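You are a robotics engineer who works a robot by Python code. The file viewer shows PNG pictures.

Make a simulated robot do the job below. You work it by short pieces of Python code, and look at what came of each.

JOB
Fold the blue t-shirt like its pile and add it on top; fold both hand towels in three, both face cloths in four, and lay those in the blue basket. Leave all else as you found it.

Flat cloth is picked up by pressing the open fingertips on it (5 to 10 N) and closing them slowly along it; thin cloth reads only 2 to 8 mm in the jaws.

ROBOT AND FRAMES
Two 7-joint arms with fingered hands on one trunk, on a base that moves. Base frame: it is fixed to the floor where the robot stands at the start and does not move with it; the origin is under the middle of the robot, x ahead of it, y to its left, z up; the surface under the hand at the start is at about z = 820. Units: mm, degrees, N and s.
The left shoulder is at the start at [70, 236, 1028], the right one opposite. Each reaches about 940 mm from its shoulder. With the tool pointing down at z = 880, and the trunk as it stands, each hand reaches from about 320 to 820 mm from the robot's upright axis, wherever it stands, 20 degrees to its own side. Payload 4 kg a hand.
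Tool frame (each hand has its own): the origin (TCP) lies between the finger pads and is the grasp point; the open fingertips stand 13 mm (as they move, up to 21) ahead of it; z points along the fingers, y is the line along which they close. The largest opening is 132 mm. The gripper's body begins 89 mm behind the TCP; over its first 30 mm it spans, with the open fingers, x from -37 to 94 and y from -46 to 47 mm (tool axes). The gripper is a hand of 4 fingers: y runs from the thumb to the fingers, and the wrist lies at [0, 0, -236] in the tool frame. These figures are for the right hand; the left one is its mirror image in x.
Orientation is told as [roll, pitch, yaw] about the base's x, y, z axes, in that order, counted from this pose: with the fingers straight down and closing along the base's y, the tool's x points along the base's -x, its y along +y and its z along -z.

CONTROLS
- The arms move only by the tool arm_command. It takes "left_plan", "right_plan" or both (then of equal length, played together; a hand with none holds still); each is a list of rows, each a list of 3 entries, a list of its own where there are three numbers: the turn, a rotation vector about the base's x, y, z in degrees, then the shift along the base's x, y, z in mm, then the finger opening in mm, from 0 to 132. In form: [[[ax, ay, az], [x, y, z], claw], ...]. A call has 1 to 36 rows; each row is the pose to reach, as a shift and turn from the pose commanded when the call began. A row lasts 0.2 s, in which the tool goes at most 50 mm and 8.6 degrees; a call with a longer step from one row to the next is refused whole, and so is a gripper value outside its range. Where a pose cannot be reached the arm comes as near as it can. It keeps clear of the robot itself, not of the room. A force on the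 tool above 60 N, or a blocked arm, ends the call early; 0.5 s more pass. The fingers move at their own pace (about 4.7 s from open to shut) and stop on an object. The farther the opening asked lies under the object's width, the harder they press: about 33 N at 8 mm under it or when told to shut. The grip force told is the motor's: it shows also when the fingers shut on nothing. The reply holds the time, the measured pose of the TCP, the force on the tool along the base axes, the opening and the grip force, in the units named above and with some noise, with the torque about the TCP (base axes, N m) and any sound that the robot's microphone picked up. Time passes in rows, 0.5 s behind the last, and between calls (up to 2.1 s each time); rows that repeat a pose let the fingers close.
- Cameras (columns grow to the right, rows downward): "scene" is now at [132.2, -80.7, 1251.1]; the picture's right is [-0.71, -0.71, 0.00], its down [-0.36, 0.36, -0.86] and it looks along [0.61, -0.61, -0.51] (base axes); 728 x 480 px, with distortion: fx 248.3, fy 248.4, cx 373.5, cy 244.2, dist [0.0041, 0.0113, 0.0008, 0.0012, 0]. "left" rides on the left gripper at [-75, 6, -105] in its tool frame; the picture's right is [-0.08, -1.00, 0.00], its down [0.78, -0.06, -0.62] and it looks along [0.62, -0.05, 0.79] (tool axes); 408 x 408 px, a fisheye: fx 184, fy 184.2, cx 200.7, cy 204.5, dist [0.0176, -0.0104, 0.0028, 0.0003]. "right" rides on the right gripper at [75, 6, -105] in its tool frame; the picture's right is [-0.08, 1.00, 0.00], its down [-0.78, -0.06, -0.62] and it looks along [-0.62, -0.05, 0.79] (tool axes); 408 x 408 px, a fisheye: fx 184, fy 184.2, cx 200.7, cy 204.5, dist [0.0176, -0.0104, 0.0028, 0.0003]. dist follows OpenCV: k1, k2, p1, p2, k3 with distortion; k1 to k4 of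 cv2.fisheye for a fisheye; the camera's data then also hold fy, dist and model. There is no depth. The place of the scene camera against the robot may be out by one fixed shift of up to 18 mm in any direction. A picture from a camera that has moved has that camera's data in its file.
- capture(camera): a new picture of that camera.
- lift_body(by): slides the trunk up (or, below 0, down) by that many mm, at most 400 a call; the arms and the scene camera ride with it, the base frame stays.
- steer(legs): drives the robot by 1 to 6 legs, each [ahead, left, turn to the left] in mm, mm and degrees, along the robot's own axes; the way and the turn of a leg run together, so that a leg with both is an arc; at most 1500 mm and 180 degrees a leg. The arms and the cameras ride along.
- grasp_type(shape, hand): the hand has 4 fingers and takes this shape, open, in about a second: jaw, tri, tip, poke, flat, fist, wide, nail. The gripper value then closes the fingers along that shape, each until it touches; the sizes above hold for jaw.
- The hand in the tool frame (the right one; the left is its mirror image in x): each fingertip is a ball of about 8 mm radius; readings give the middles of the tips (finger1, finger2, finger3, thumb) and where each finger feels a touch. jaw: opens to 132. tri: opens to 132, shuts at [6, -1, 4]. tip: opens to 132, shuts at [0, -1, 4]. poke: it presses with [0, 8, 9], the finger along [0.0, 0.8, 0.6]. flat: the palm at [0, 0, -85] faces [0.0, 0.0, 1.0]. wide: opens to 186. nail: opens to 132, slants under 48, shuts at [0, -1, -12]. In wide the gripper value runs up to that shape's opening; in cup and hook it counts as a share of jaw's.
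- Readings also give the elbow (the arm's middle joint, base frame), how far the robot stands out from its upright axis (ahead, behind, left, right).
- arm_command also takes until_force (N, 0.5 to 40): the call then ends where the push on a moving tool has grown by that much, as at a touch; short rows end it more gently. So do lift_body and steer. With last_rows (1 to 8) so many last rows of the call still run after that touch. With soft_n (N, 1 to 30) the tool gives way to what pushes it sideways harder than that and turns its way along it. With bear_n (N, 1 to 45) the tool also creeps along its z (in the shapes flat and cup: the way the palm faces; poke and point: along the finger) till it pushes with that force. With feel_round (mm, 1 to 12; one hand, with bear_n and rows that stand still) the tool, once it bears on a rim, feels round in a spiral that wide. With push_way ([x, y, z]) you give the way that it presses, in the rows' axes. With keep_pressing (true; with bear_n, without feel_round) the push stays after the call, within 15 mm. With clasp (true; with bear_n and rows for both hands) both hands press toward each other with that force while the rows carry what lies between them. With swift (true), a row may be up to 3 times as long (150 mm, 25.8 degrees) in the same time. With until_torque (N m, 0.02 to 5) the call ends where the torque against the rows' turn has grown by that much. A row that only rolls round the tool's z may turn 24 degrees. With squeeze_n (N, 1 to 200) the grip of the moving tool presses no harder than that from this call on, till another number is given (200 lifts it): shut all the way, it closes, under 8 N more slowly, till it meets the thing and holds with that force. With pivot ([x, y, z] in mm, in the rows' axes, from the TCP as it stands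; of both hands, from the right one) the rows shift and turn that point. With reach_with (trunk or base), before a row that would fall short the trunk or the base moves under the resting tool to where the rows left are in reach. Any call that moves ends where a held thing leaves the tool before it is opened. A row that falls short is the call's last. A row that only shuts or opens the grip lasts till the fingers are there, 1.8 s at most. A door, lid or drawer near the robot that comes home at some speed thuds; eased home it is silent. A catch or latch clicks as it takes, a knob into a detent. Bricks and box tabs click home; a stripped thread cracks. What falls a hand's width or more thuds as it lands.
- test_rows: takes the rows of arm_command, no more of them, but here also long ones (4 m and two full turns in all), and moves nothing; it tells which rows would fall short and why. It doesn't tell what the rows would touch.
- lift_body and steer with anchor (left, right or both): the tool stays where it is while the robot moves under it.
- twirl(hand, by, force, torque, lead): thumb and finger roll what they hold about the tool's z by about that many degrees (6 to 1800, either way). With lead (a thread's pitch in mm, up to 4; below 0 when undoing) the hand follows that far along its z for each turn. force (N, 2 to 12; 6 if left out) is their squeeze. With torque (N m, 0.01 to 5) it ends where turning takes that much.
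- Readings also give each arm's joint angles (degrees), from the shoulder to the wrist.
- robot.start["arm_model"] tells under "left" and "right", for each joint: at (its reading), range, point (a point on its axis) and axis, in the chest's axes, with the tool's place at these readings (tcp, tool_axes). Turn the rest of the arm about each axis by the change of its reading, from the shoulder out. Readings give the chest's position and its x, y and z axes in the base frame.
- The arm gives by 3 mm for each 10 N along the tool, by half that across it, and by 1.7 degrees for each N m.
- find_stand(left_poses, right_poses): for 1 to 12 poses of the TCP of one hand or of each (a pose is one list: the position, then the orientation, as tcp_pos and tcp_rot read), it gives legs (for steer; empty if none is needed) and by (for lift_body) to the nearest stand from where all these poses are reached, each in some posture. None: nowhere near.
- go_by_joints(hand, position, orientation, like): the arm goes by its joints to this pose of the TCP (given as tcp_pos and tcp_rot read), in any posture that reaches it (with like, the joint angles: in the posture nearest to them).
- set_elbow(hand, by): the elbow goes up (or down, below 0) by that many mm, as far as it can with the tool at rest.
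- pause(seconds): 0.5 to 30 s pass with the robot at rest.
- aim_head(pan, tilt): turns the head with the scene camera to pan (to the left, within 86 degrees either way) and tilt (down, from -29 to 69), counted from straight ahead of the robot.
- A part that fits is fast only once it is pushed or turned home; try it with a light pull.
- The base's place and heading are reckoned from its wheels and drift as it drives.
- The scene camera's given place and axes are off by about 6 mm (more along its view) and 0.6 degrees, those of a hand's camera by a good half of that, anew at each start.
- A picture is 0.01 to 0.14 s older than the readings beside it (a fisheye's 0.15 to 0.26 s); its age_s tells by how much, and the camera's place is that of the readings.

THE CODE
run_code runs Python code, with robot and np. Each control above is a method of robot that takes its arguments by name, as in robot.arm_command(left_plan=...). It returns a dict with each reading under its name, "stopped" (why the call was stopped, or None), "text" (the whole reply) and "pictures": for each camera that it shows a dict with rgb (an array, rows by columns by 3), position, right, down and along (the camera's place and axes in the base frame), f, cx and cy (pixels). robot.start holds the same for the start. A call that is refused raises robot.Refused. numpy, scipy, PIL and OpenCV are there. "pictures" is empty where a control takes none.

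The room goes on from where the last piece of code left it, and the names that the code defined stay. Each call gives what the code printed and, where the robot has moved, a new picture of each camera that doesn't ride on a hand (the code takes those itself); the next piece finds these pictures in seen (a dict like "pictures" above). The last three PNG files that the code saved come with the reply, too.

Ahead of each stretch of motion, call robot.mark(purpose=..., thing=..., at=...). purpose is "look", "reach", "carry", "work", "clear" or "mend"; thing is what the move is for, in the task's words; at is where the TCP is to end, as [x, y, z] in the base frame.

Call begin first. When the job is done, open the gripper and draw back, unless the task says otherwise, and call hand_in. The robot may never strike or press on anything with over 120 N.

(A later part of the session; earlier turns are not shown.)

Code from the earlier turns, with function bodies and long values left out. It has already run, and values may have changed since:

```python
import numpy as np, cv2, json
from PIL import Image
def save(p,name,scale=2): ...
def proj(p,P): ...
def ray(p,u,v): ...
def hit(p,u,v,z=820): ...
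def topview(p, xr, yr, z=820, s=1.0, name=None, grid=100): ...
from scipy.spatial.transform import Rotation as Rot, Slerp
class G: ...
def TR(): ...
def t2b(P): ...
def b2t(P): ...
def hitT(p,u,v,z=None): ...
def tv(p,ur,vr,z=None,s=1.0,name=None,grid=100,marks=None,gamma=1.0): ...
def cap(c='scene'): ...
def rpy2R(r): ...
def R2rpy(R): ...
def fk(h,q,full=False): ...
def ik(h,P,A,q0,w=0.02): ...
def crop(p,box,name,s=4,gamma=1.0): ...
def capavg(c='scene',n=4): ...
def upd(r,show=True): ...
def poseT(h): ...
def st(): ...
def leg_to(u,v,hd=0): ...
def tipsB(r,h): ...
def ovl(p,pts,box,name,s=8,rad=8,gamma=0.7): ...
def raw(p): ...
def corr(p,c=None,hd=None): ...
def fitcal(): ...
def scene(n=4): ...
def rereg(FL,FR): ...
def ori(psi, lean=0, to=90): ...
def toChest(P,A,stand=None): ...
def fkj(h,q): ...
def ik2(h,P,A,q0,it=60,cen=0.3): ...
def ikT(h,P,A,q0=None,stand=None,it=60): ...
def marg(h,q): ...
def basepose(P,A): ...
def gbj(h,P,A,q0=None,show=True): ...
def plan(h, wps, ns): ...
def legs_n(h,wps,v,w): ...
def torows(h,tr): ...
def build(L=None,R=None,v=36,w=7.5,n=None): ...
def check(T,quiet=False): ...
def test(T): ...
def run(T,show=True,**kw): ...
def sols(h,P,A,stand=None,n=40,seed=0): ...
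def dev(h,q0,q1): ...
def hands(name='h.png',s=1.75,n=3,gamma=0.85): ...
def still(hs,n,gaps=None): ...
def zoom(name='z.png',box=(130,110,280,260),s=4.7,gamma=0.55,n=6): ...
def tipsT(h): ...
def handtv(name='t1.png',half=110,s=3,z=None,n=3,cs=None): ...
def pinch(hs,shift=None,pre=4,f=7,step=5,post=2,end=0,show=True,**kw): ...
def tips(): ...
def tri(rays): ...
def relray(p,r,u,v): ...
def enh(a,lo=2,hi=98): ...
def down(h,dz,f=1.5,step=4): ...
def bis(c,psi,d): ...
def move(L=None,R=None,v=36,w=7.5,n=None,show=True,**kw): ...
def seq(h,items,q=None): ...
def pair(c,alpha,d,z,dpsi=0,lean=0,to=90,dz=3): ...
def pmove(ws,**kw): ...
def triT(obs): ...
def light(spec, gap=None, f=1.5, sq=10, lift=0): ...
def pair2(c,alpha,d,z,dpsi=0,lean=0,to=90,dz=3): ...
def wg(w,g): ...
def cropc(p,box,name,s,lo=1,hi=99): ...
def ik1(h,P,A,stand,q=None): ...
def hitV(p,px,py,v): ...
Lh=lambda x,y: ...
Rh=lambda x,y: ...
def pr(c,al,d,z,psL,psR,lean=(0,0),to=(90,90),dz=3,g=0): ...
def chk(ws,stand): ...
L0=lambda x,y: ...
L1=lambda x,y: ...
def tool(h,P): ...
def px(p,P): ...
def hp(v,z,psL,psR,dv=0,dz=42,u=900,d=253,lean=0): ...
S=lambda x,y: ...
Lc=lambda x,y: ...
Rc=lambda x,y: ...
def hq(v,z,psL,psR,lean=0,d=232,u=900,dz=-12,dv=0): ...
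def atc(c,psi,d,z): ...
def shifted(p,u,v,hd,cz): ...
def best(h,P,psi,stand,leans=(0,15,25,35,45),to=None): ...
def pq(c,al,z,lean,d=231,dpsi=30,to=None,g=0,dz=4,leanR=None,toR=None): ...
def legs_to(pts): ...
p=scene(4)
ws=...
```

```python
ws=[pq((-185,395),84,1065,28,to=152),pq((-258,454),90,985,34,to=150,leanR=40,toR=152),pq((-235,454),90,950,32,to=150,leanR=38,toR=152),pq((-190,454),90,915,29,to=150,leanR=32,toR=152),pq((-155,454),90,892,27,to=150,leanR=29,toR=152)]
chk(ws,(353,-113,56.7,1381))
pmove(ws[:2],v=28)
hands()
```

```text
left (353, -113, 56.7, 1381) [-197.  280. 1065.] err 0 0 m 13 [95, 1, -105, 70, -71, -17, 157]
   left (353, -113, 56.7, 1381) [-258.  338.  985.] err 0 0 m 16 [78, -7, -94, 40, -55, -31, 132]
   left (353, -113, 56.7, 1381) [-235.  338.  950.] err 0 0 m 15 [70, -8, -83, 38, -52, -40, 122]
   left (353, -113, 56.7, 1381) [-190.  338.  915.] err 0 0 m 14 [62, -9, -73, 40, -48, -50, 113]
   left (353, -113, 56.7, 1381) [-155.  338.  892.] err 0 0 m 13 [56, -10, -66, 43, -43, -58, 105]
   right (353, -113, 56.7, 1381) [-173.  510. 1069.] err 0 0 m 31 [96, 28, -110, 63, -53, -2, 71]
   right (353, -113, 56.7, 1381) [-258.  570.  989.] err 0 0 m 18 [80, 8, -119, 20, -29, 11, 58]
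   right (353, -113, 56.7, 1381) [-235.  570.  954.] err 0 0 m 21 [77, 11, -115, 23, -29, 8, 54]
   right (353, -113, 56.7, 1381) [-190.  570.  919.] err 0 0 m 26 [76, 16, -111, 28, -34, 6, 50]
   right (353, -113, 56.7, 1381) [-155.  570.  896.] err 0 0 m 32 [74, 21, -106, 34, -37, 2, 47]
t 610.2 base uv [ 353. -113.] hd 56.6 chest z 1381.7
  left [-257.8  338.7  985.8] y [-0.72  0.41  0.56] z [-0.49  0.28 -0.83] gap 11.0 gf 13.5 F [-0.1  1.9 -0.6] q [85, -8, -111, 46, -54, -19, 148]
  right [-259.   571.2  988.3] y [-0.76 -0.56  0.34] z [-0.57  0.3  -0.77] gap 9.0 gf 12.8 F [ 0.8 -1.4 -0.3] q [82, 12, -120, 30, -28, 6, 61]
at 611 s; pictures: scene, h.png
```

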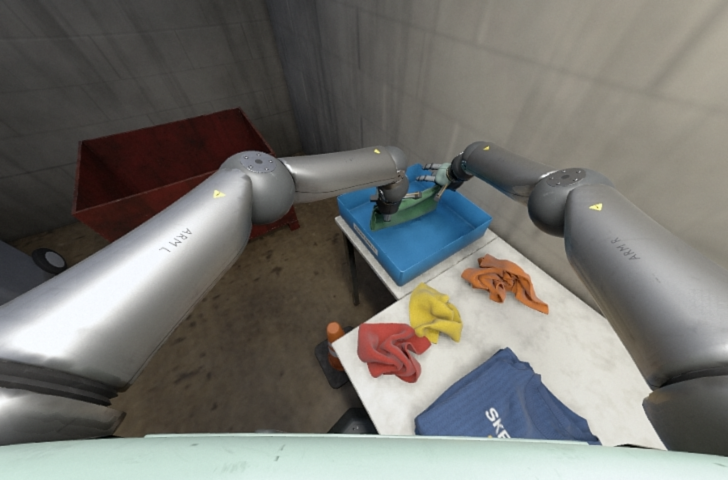

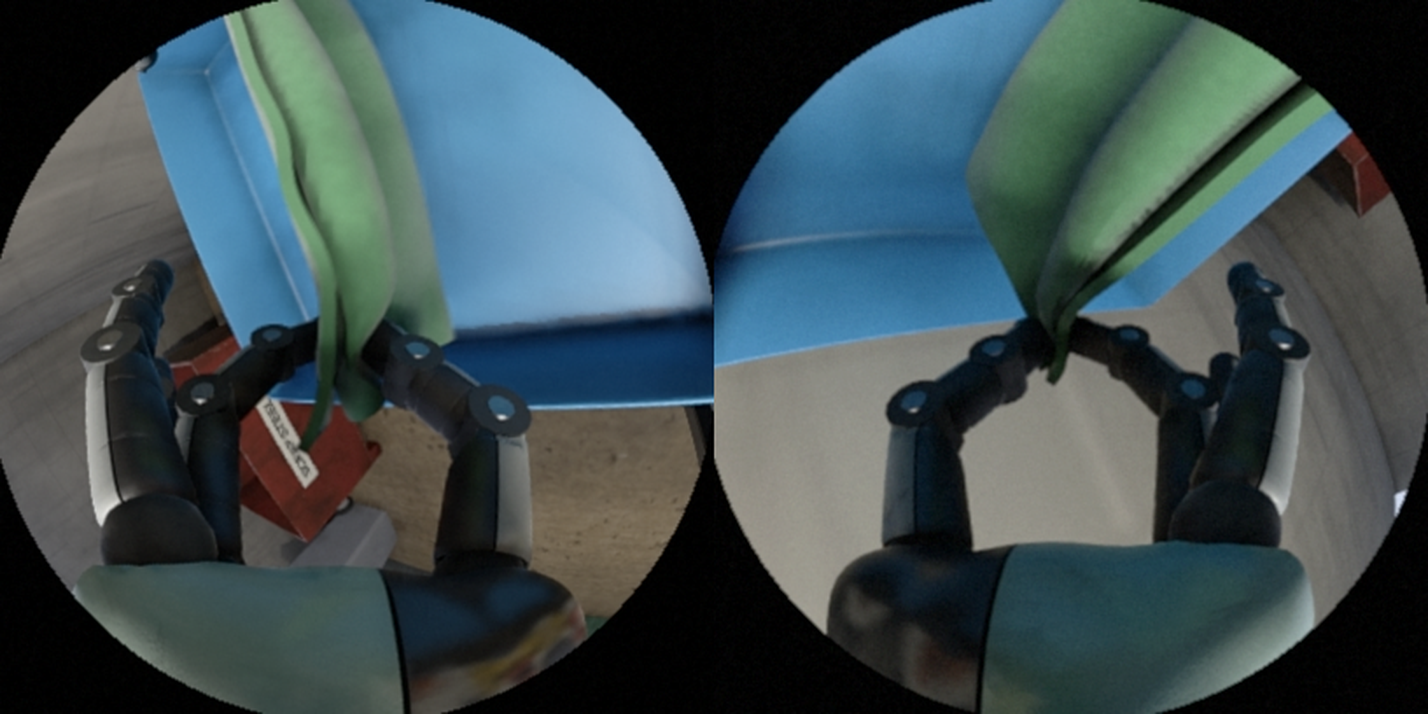

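```python
ws=[pq((-235,460),90,950,32,d=226,to=150,leanR=38,toR=152),pq((-190,464),90,915,29,d=226,to=150,leanR=32,toR=152),pq((-155,466),90,890,27,d=226,to=150,leanR=29,toR=152)]
pmove(ws,v=16)
hands(); p=scene(4); crop(p,(320,150,510,310),'a.png',5,0.8)
```

```text
t 613.9 base uv [ 353. -113.] hd 56.6 chest z 1382.1
  left [-154.1  354.1  889.6] y [-0.77  0.45  0.46] z [-0.4   0.22 -0.89] gap 11.0 gf 12.8 F [ 0.1  0.4 -0.3] q [72, -19, -106, 31, -54, -24, 142]
  right [-152.5  577.2  895.6] y [-0.81 -0.53  0.26] z [-0.43  0.23 -0.87] gap 9.0 gf 12.6 F [ 0.6 -0.2 -0.2] q [79, 23, -119, 41, -32, 5, 58]
at 614 s; pictures: scene, h.png, a.png
```

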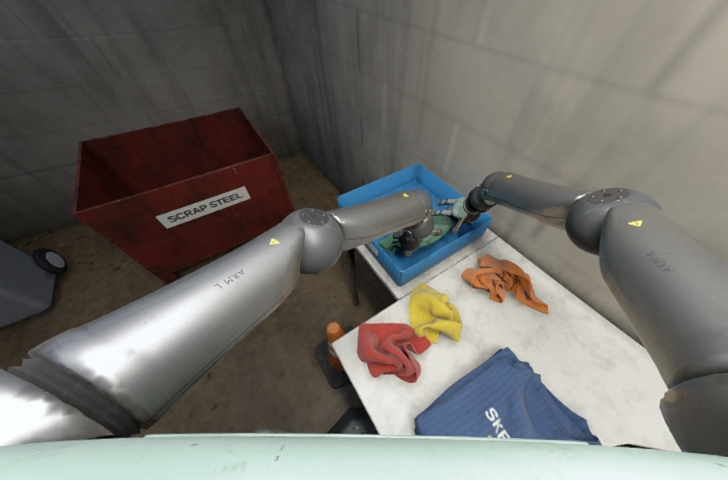

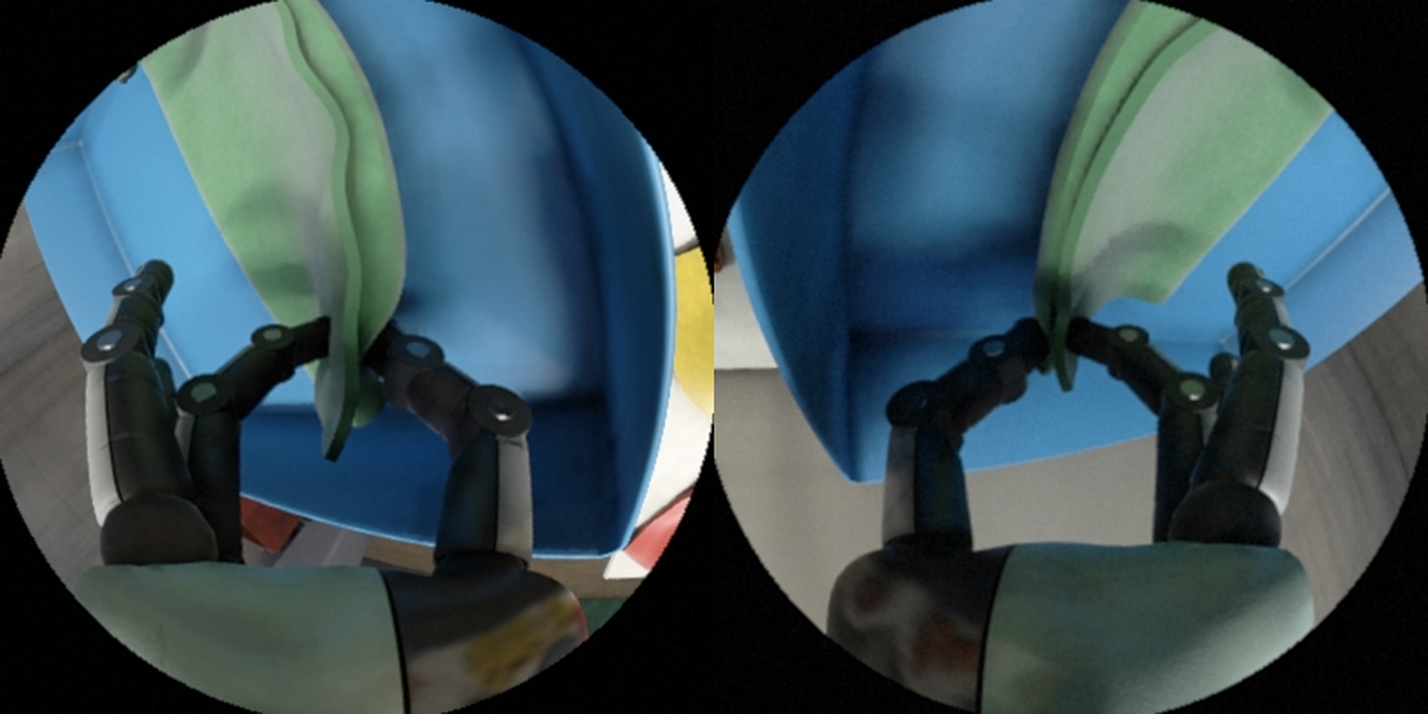

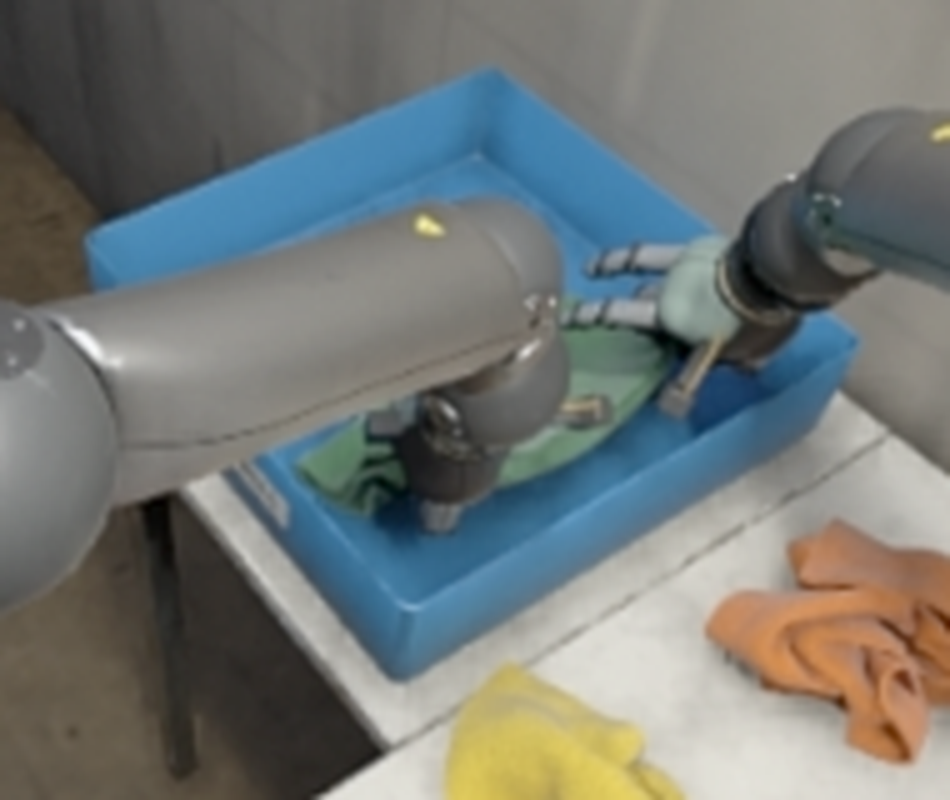

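```python
robot.mark(purpose='clear',thing='green hand towel',at=t2b([-60,450,1030]).tolist())
pmove([pq((-150,466),90,885,22,d=230,to=150,leanR=25,toR=152,g=28),pq((-122,466),90,905,14,d=240,to=150,leanR=20,toR=152,g=32),pq((-90,462),90,950,12,d=250,to=150,leanR=18,toR=152,g=32),pq((-40,440),88,1040,12,d=300,to=150,leanR=15,toR=152,g=34)],n=[5,3,3,4])
hands(); p=scene(4); crop(p,(320,150,510,310),'a.png',5,0.8)
```

```text
t 620.9 base uv [ 353. -113.] hd 56.6 chest z 1384.0
  left [ -45.8  288.6 1040.5] y [-0.83  0.51  0.2 ] z [-0.17  0.11 -0.98] gap 32.8 gf 0.0 F [-0.1  0.1 -0.4] q [93, -8, -101, 72, -79, -6, 172]
  right [ -34.4  589.9 1043.2] y [-0.86 -0.48  0.14] z [-0.23  0.12 -0.97] gap 32.1 gf 0.0 F [ 0.5 -0.  -0.1] q [101, 40, -120, 66, -58, 10, 59]
at 621 s; pictures: scene, h.png, a.png
```

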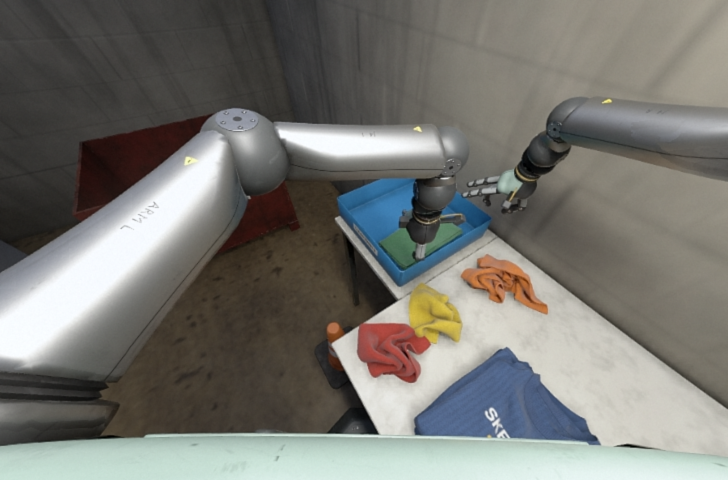

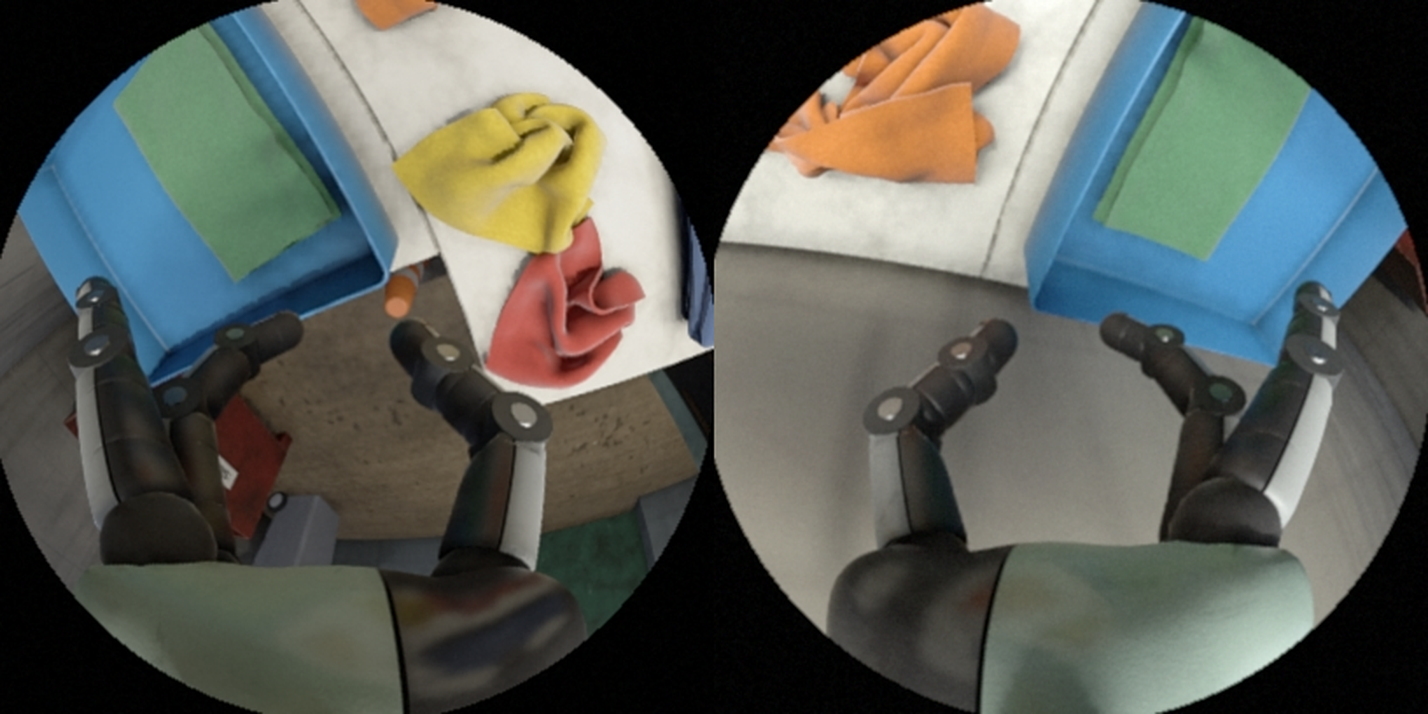

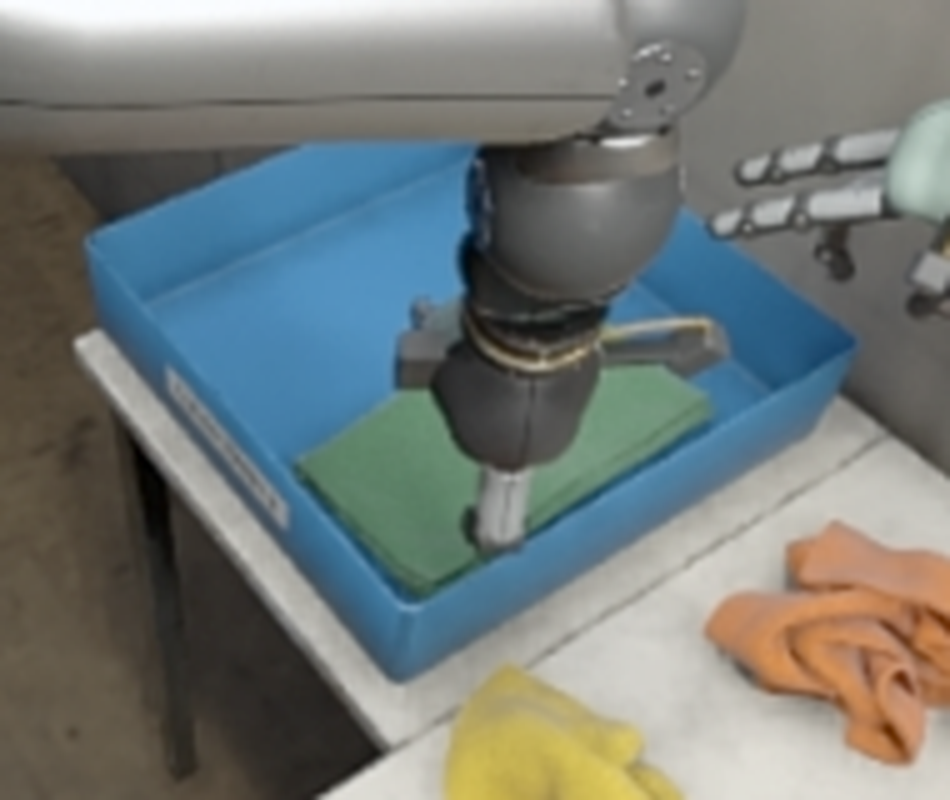

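```python
p=scene(12); G.L=capavg('left',12); G.R=capavg('right',12)
G.keep={'p':p,'L':G.L,'R':G.R}
cropc(p,(455,245,560,320),'a.png',11,1,60); crop(G.R,(20,0,190,120),'b.png',7,0.9); crop(G.L,(215,40,385,235),'c.png',6,0.9)
```

```text
at 621 s; pictures: a.png, b.png, c.png
```

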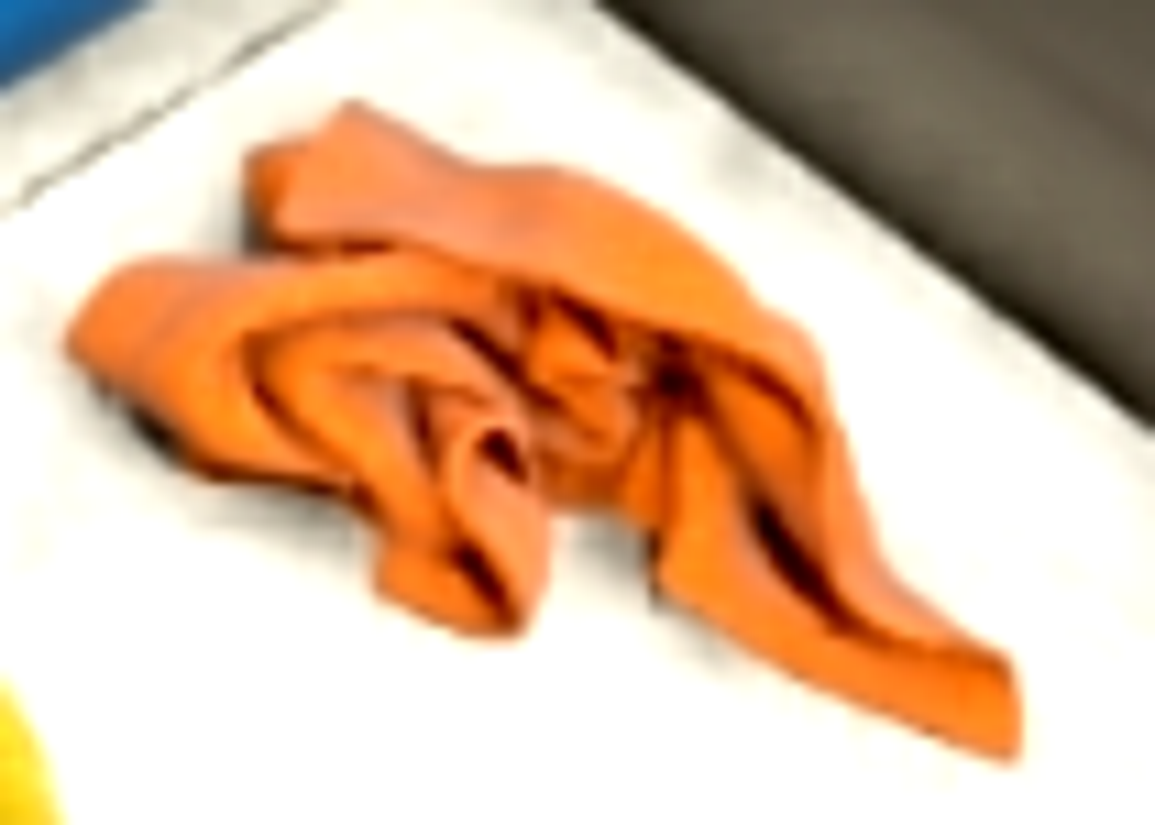

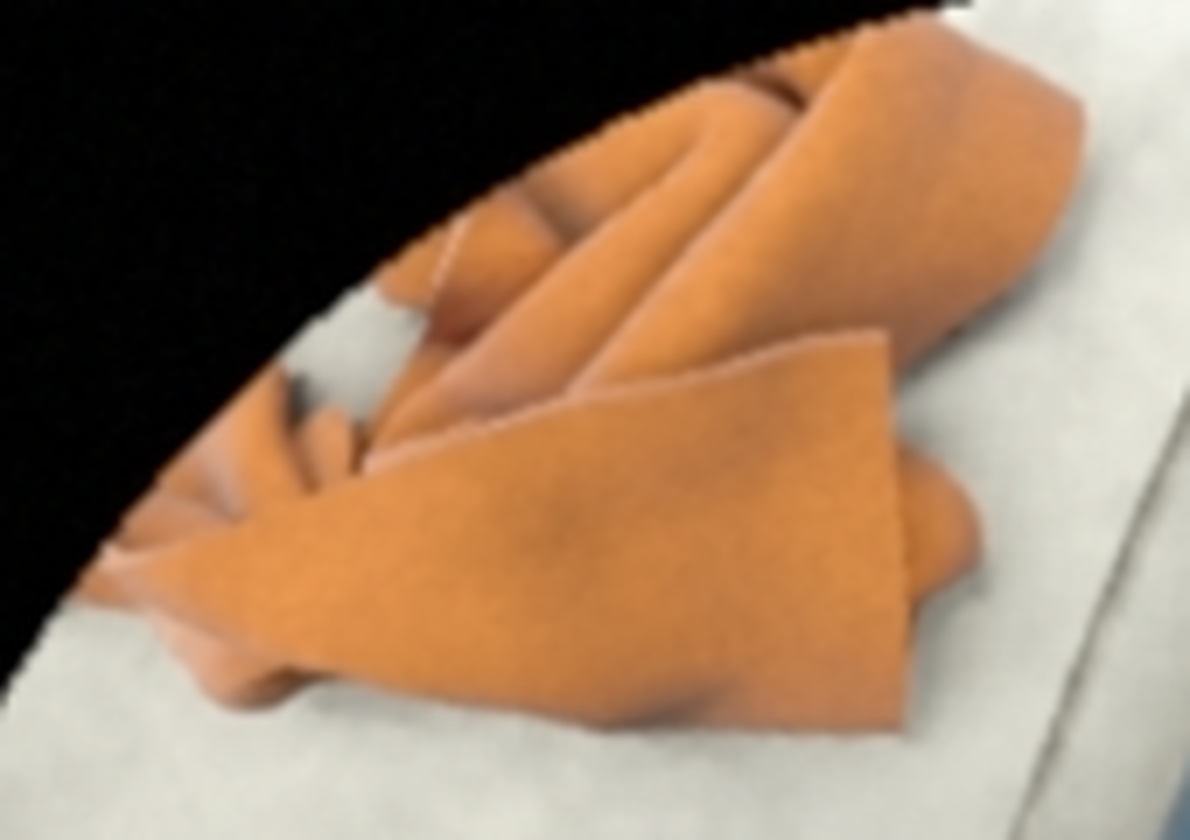

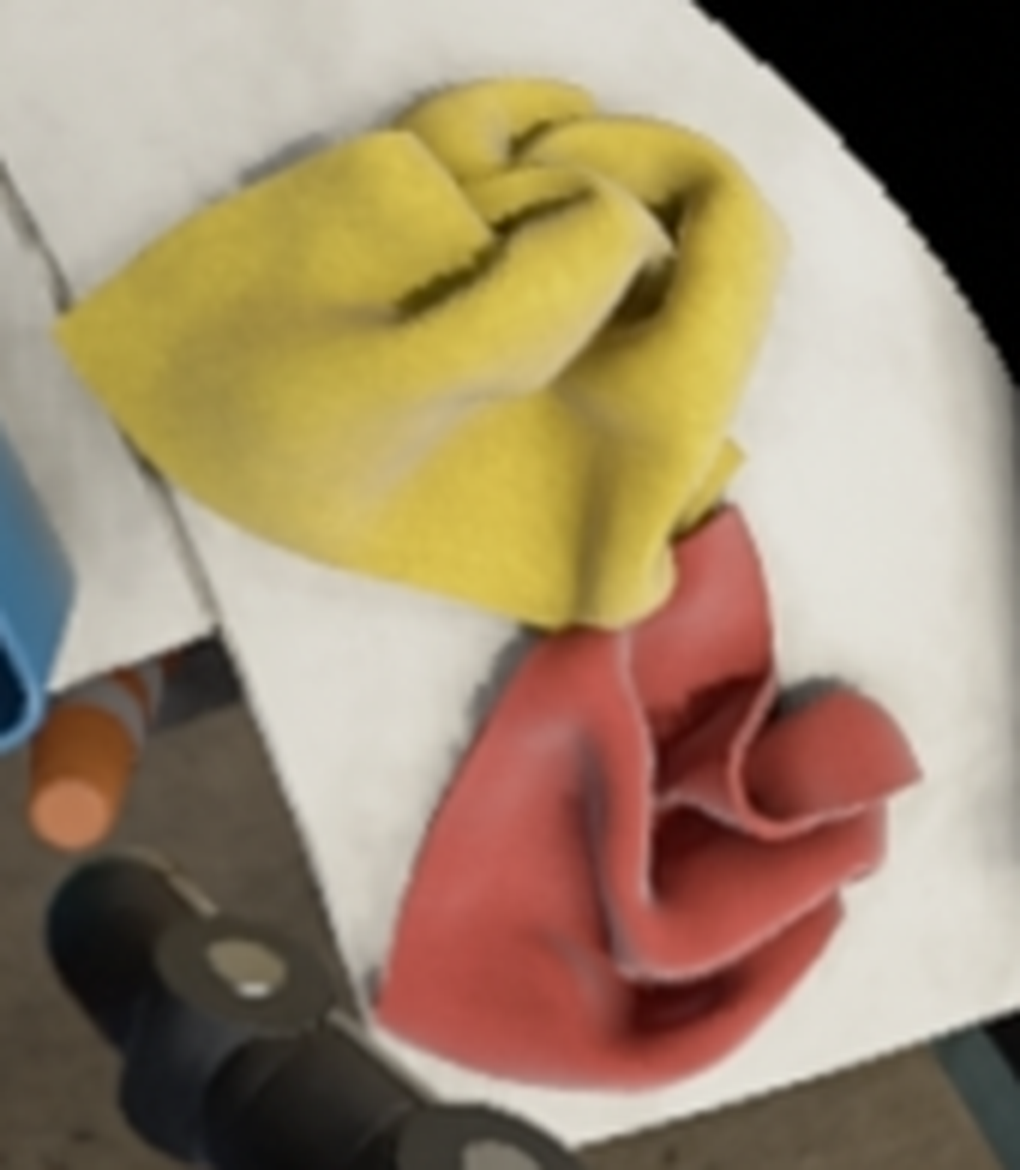

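```python
S=lambda x,y:(p,455+x/11,245+y/11); Rc=lambda x,y:(G.R,20+x/7,y/7)
for a in ((265,235),(245,160),(280,195)): print(a,triT([S(*a),Rc(888,332)]))
print('fold pt',triT([S(352,100),Rc(905,728)]),'lobe',triT([S(245,170),Rc(980,540)]),'Q',hitT(*S(1015,762),826).round())
def rel(P,A,stand):
    # pose wanted after driving to 'stand' -> pose to take now
    u,v,hd=stand[:3]; x,y,h0=G.r['robot x, y, heading']; c0=b2t([x,y,0]); Rz=Rot.from_euler('z',(h0-G.th)-hd,degrees=True).as_matrix()
    return c0+Rz@(np.array(P,float)-[u,v,0]),Rz@A
```

```text
(265, 235) (array([ 45., 524., 865.]), [4.3, 4.3])
(245, 160) (array([ 37., 520., 895.]), [2.1, 2.1])
(280, 195) (array([ 43., 523., 886.]), [4.2, 4.2])
fold pt (array([ 16., 612., 836.]), [5.1, 5.1]) lobe (array([ 14., 565., 831.]), [5.1, 5.1]) Q [275. 597. 826.]
at 621 s; pictures: none, as the robot has not moved
```

```python
stand=(358,-58,17)
robot.mark(purpose='reach',thing='orange hand towel',at=t2b([10,500,965]).tolist())
move(L=[(*rel((10,495,975),ori(57,15,57),stand),30)],R=[(*rel((480,440,1060),ori(125,20,180),stand),24)],show=False)
upd(robot.steer(legs=[leg_to(*stand)]))
G.L=capavg('left',8); p=scene(8)
crop(G.L,(40,0,340,260),'a.png',4,0.85); tv(G.L,(-60,300),(400,720),850,3,'b.png',50,gamma=0.85,marks=list(tipsT('left')))
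```

```text
t 626.3 base uv [359. -54.] hd 17.3 chest z 1381.8
  left [  2.8 490.  974.9] y [0.52 0.81 0.26] z [ 0.14  0.22 -0.97] gap 29.7 gf 0.0 F [ 0.1 -0.1  0.3] q [94, 34, -116, 85, -52, 4, 92]
  right [ 471.3  439.  1061.2] y [-0.54  0.82  0.2 ] z [-0.34 -0.   -0.94] gap 24.0 gf 0.0 F [ 0.7 -0.1 -0.3] q [102, 73, -108, 125, -63, 6, 125]
at 626 s; pictures: scene, a.png, b.png
```

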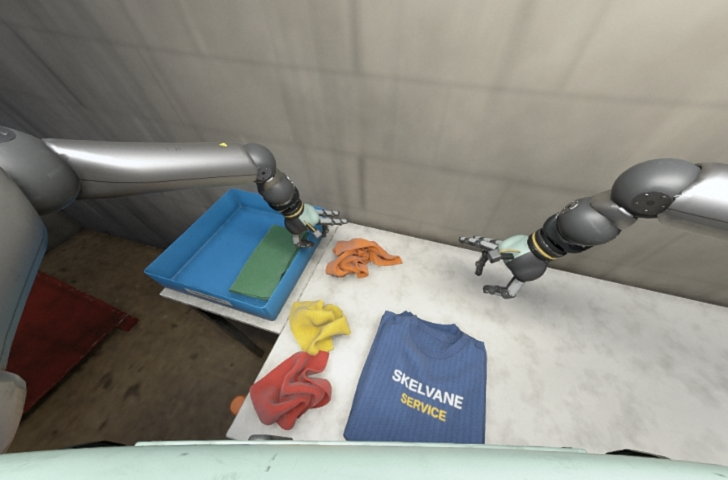

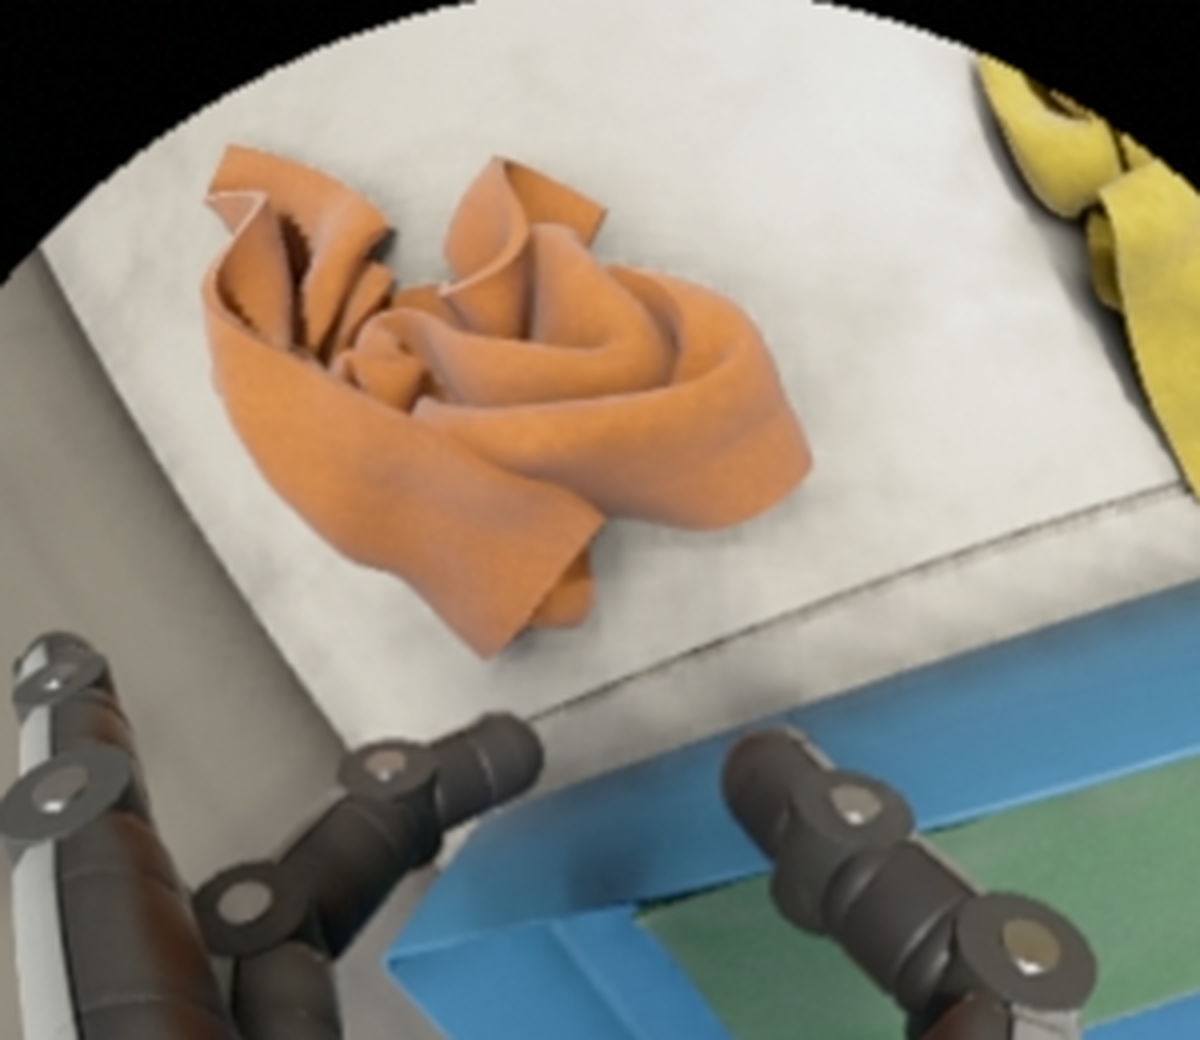

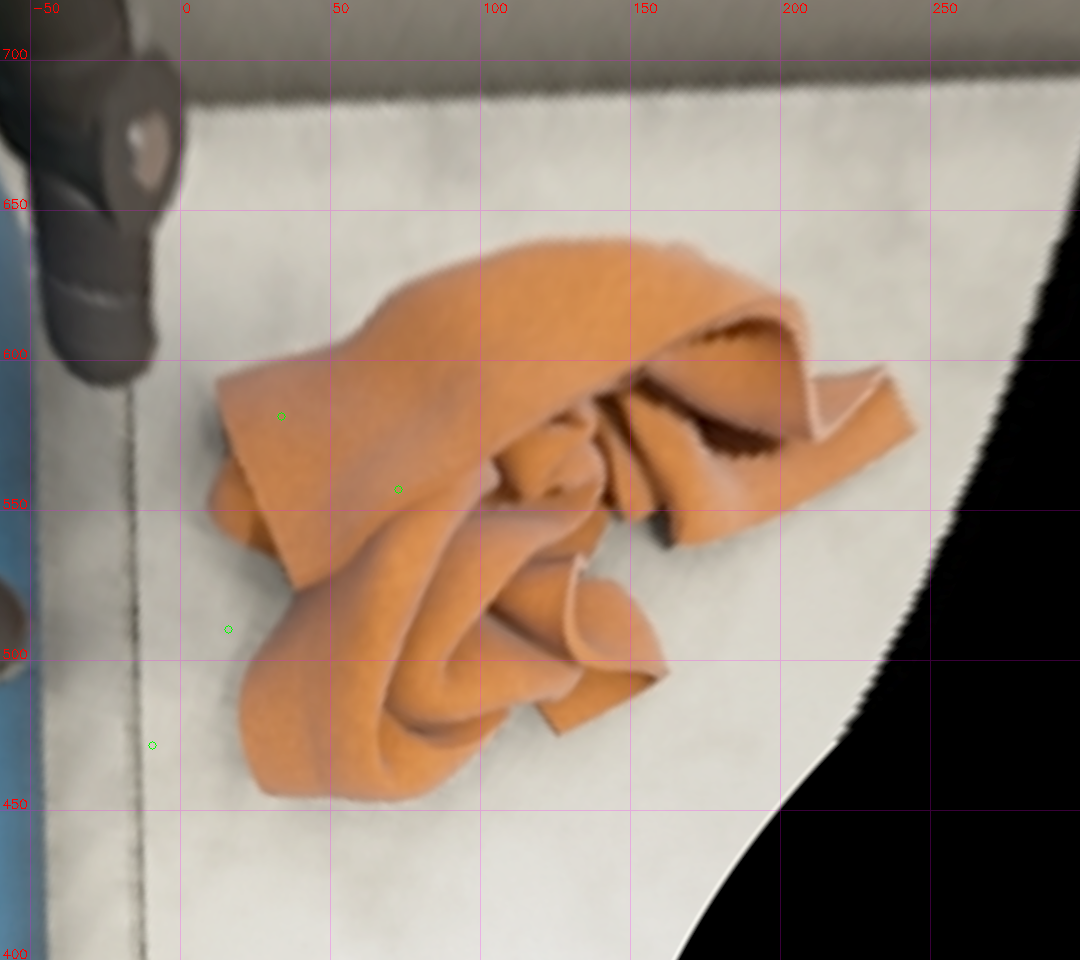

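```python
Lc=lambda x,y:(G.L,40+x/4,y/4); Rc=lambda x,y:(G.keep['R'],20+x/7,y/7)
print('P',triT([Lc(607,518),Rc(888,332)]))
print('fold pt',triT([Lc(487,660),Rc(905,728)]))
print('lobe',triT([Lc(583,620),Rc(980,540)]))
print('roll tip',triT([Lc(812,465),Rc(1085,110)]))
print('edge on roll',triT([Lc(500,468),Rc(640,385)]),triT([Lc(410,412),Rc(365,470)]))
G.L0=G.L
cropc(p,(318,228,410,290),'a.png',12,1,60)
```

```text
P (array([ 40., 522., 854.]), [2.3, 2.3])
fold pt (array([  8., 613., 823.]), [3.0, 3.0])
lobe (array([  7., 563., 824.]), [2.9, 2.9])
roll tip (array([ 24., 461., 810.]), [2.1, 2.1])
edge on roll (array([ 74., 539., 875.]), [7.1, 7.1]) (array([108., 552., 894.]), [16.2, 16.2])
at 626 s; pictures: a.png
```

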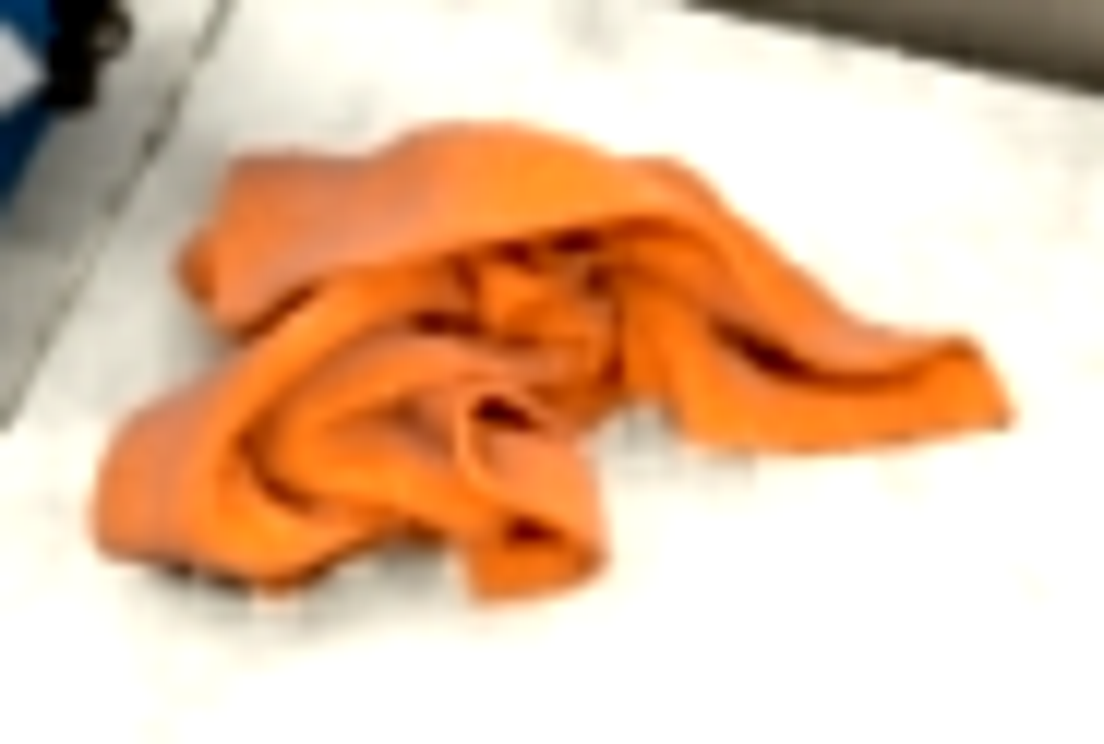

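```python
A_=ori(55,34,55); dv=np.array([np.cos(np.radians(55)),np.sin(np.radians(55)),0])
move(L=[((22,505,915),ori(55,28,55),36),((32,520,874),A_,36)],v=20)
G.L=capavg('left',8); p=scene(6); print(tipsT('left').round())
crop(G.L,(80,60,330,260),'a.png',4.5,0.85); cropc(p,(290,200,410,290),'b.png',9,1,70)
```

```text
t 628.9 base uv [359. -54.] hd 17.4 chest z 1381.7
  left [ 32.1 521.9 874. ] y [0.47 0.68 0.56] z [ 0.32  0.46 -0.83] gap 35.0 gf 0.1 F [0.2 0.2 0.2] q [76, 36, -114, 78, -22, 2, 80]
  right [ 472.1  439.4 1060.9] y [-0.54  0.82  0.2 ] z [-0.35 -0.   -0.94] gap 24.0 gf 0.1 F [ 0.4 -0.  -0.2] q [102, 73, -108, 125, -63, 6, 125]
[[ 95. 572. 938.]
 [ 46. 542. 885.]
 [ 57. 599. 936.]
 [ 20. 505. 855.]]
at 629 s; pictures: scene, a.png, b.png
```

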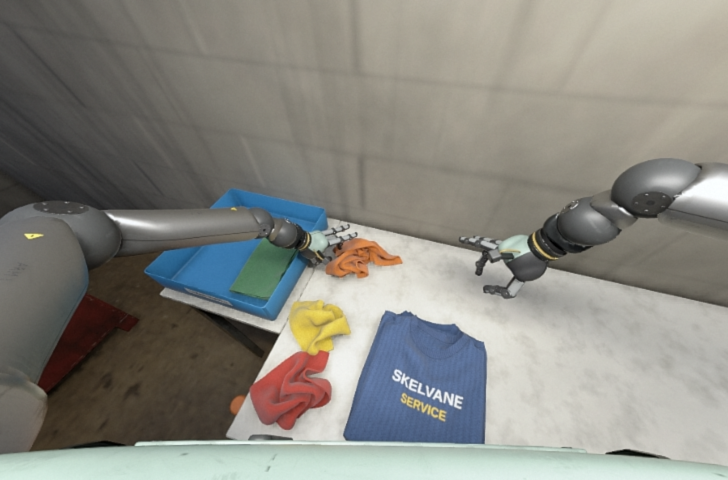

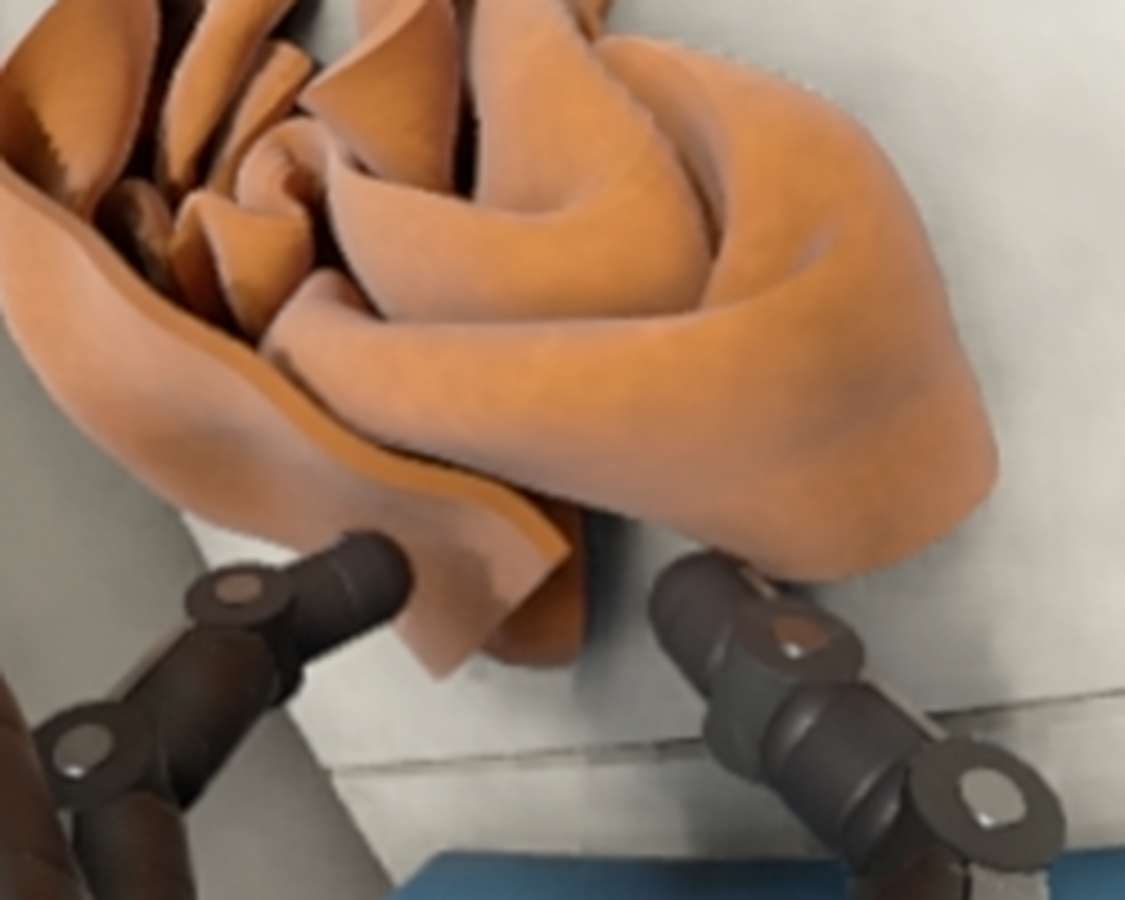

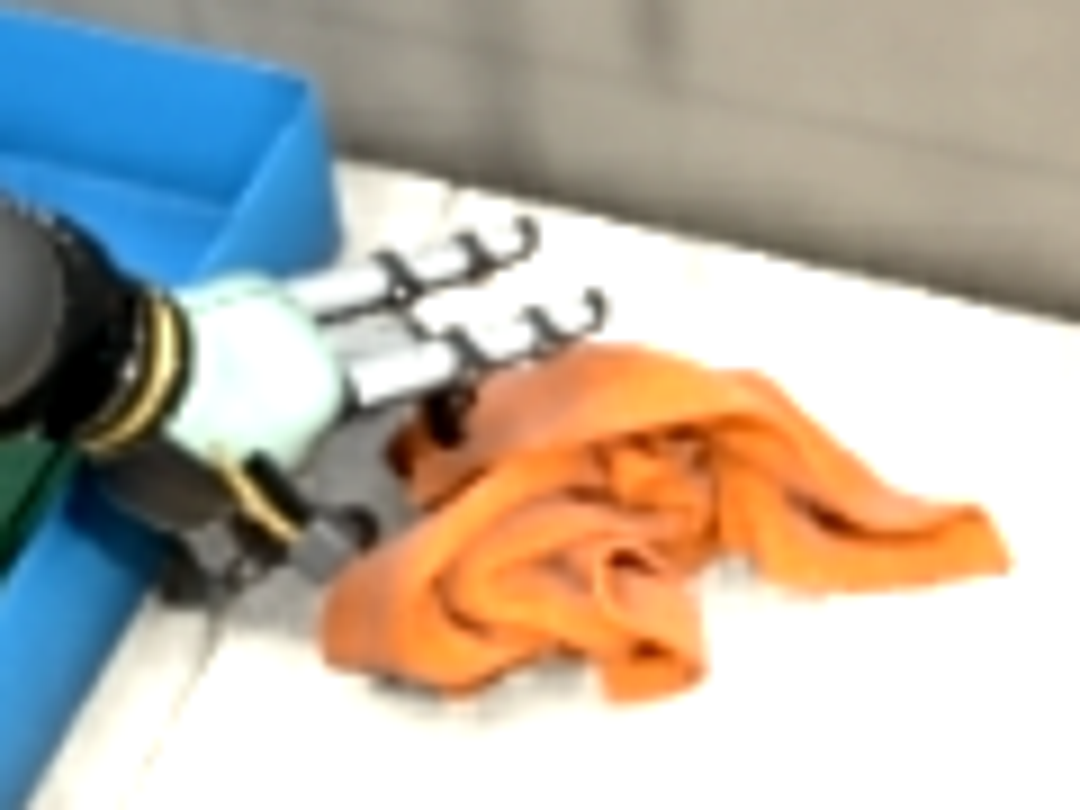

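```python
L0=lambda x,y:(G.L0,40+x/4,y/4); L1=lambda x,y:(G.L,80+x/4.5,60+y/4.5)
print('P',triT([L0(607,518),L1(568,550)]))
print('fold pt',triT([L0(487,660),L1(442,680)]))
print('lobe',triT([L0(583,620),L1(575,660)]))
print('roll tip',triT([L0(812,465),L1(997,470)]))
for a,b in (((575,490),(505,500)),((540,477),(440,485)),((500,468),(370,465)),((500,468),(400,470))): print('edge',triT([L0(*a),L1(*b)]))
print('flank low',triT([L0(612,517),L1(640,520)]))
```

```text
P (array([ 39., 515., 869.]), [0.4, 0.4])
fold pt (array([  7., 604., 834.]), [0.5, 0.5])
lobe (array([  6., 558., 832.]), [0.0, 0.0])
roll tip (array([ 24., 459., 824.]), [0.3, 0.3])
edge (array([ 51., 517., 875.]), [0.0, 0.0])
edge (array([ 58., 521., 882.]), [1.0, 1.0])
edge (array([ 66., 529., 885.]), [1.4, 1.4])
edge (array([ 65., 532., 878.]), [3.0, 3.0])
flank low (array([ 34., 527., 832.]), [1.6, 1.6])
at 629 s; pictures: none, as the robot has not moved
```

```python
move(L=[((38,526,870),None,36),((48,538,870),None,26),((50,540,872),None,0)],n=[2,3,6],squeeze_n=12)
robot.mark(purpose='carry',thing='orange hand towel',at=t2b([90,540,980]).tolist())
move(L=[((58,542,905),ori(55,28,55),0),((90,545,980),ori(55,15,55),0)],v=20)
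G.L=capavg('left',4); p=scene(4)
crop(G.L,(40,20,330,280),'a.png',4,0.85); crop(p,(280,170,440,300),'b.png',7,0.8)
```

```text
t 632.6 base uv [359. -54.] hd 17.4 chest z 1381.7
  left [ 50.5 539.3 871.8] y [0.47 0.68 0.56] z [ 0.32  0.46 -0.83] gap 9.2 gf 12.1 F [0.1 0.1 0.1] q [75, 32, -113, 74, -23, 2, 80]
  right [ 472.1  439.4 1060.9] y [-0.54  0.82  0.2 ] z [-0.35 -0.   -0.94] gap 24.0 gf 0.0 F [ 0.4 -0.   0. ] q [102, 73, -108, 125, -63, 6, 125]
t 634.5 base uv [359. -54.] hd 17.4 chest z 1380.5
  left [ 89.9 544.9 980.8] y [0.55 0.79 0.26] z [ 0.15  0.21 -0.97] gap 7.9 gf 12.3 F [ 0.2 -0.   0. ] q [92, 20, -112, 74, -54, 6, 95]
  right [ 472.7  439.5 1060.7] y [-0.54  0.82  0.2 ] z [-0.35 -0.   -0.94] gap 24.0 gf 0.1 F [ 0.6 -0.3 -0.3] q [102, 73, -108, 125, -63, 6, 125]
at 635 s; pictures: scene, a.png, b.png
```

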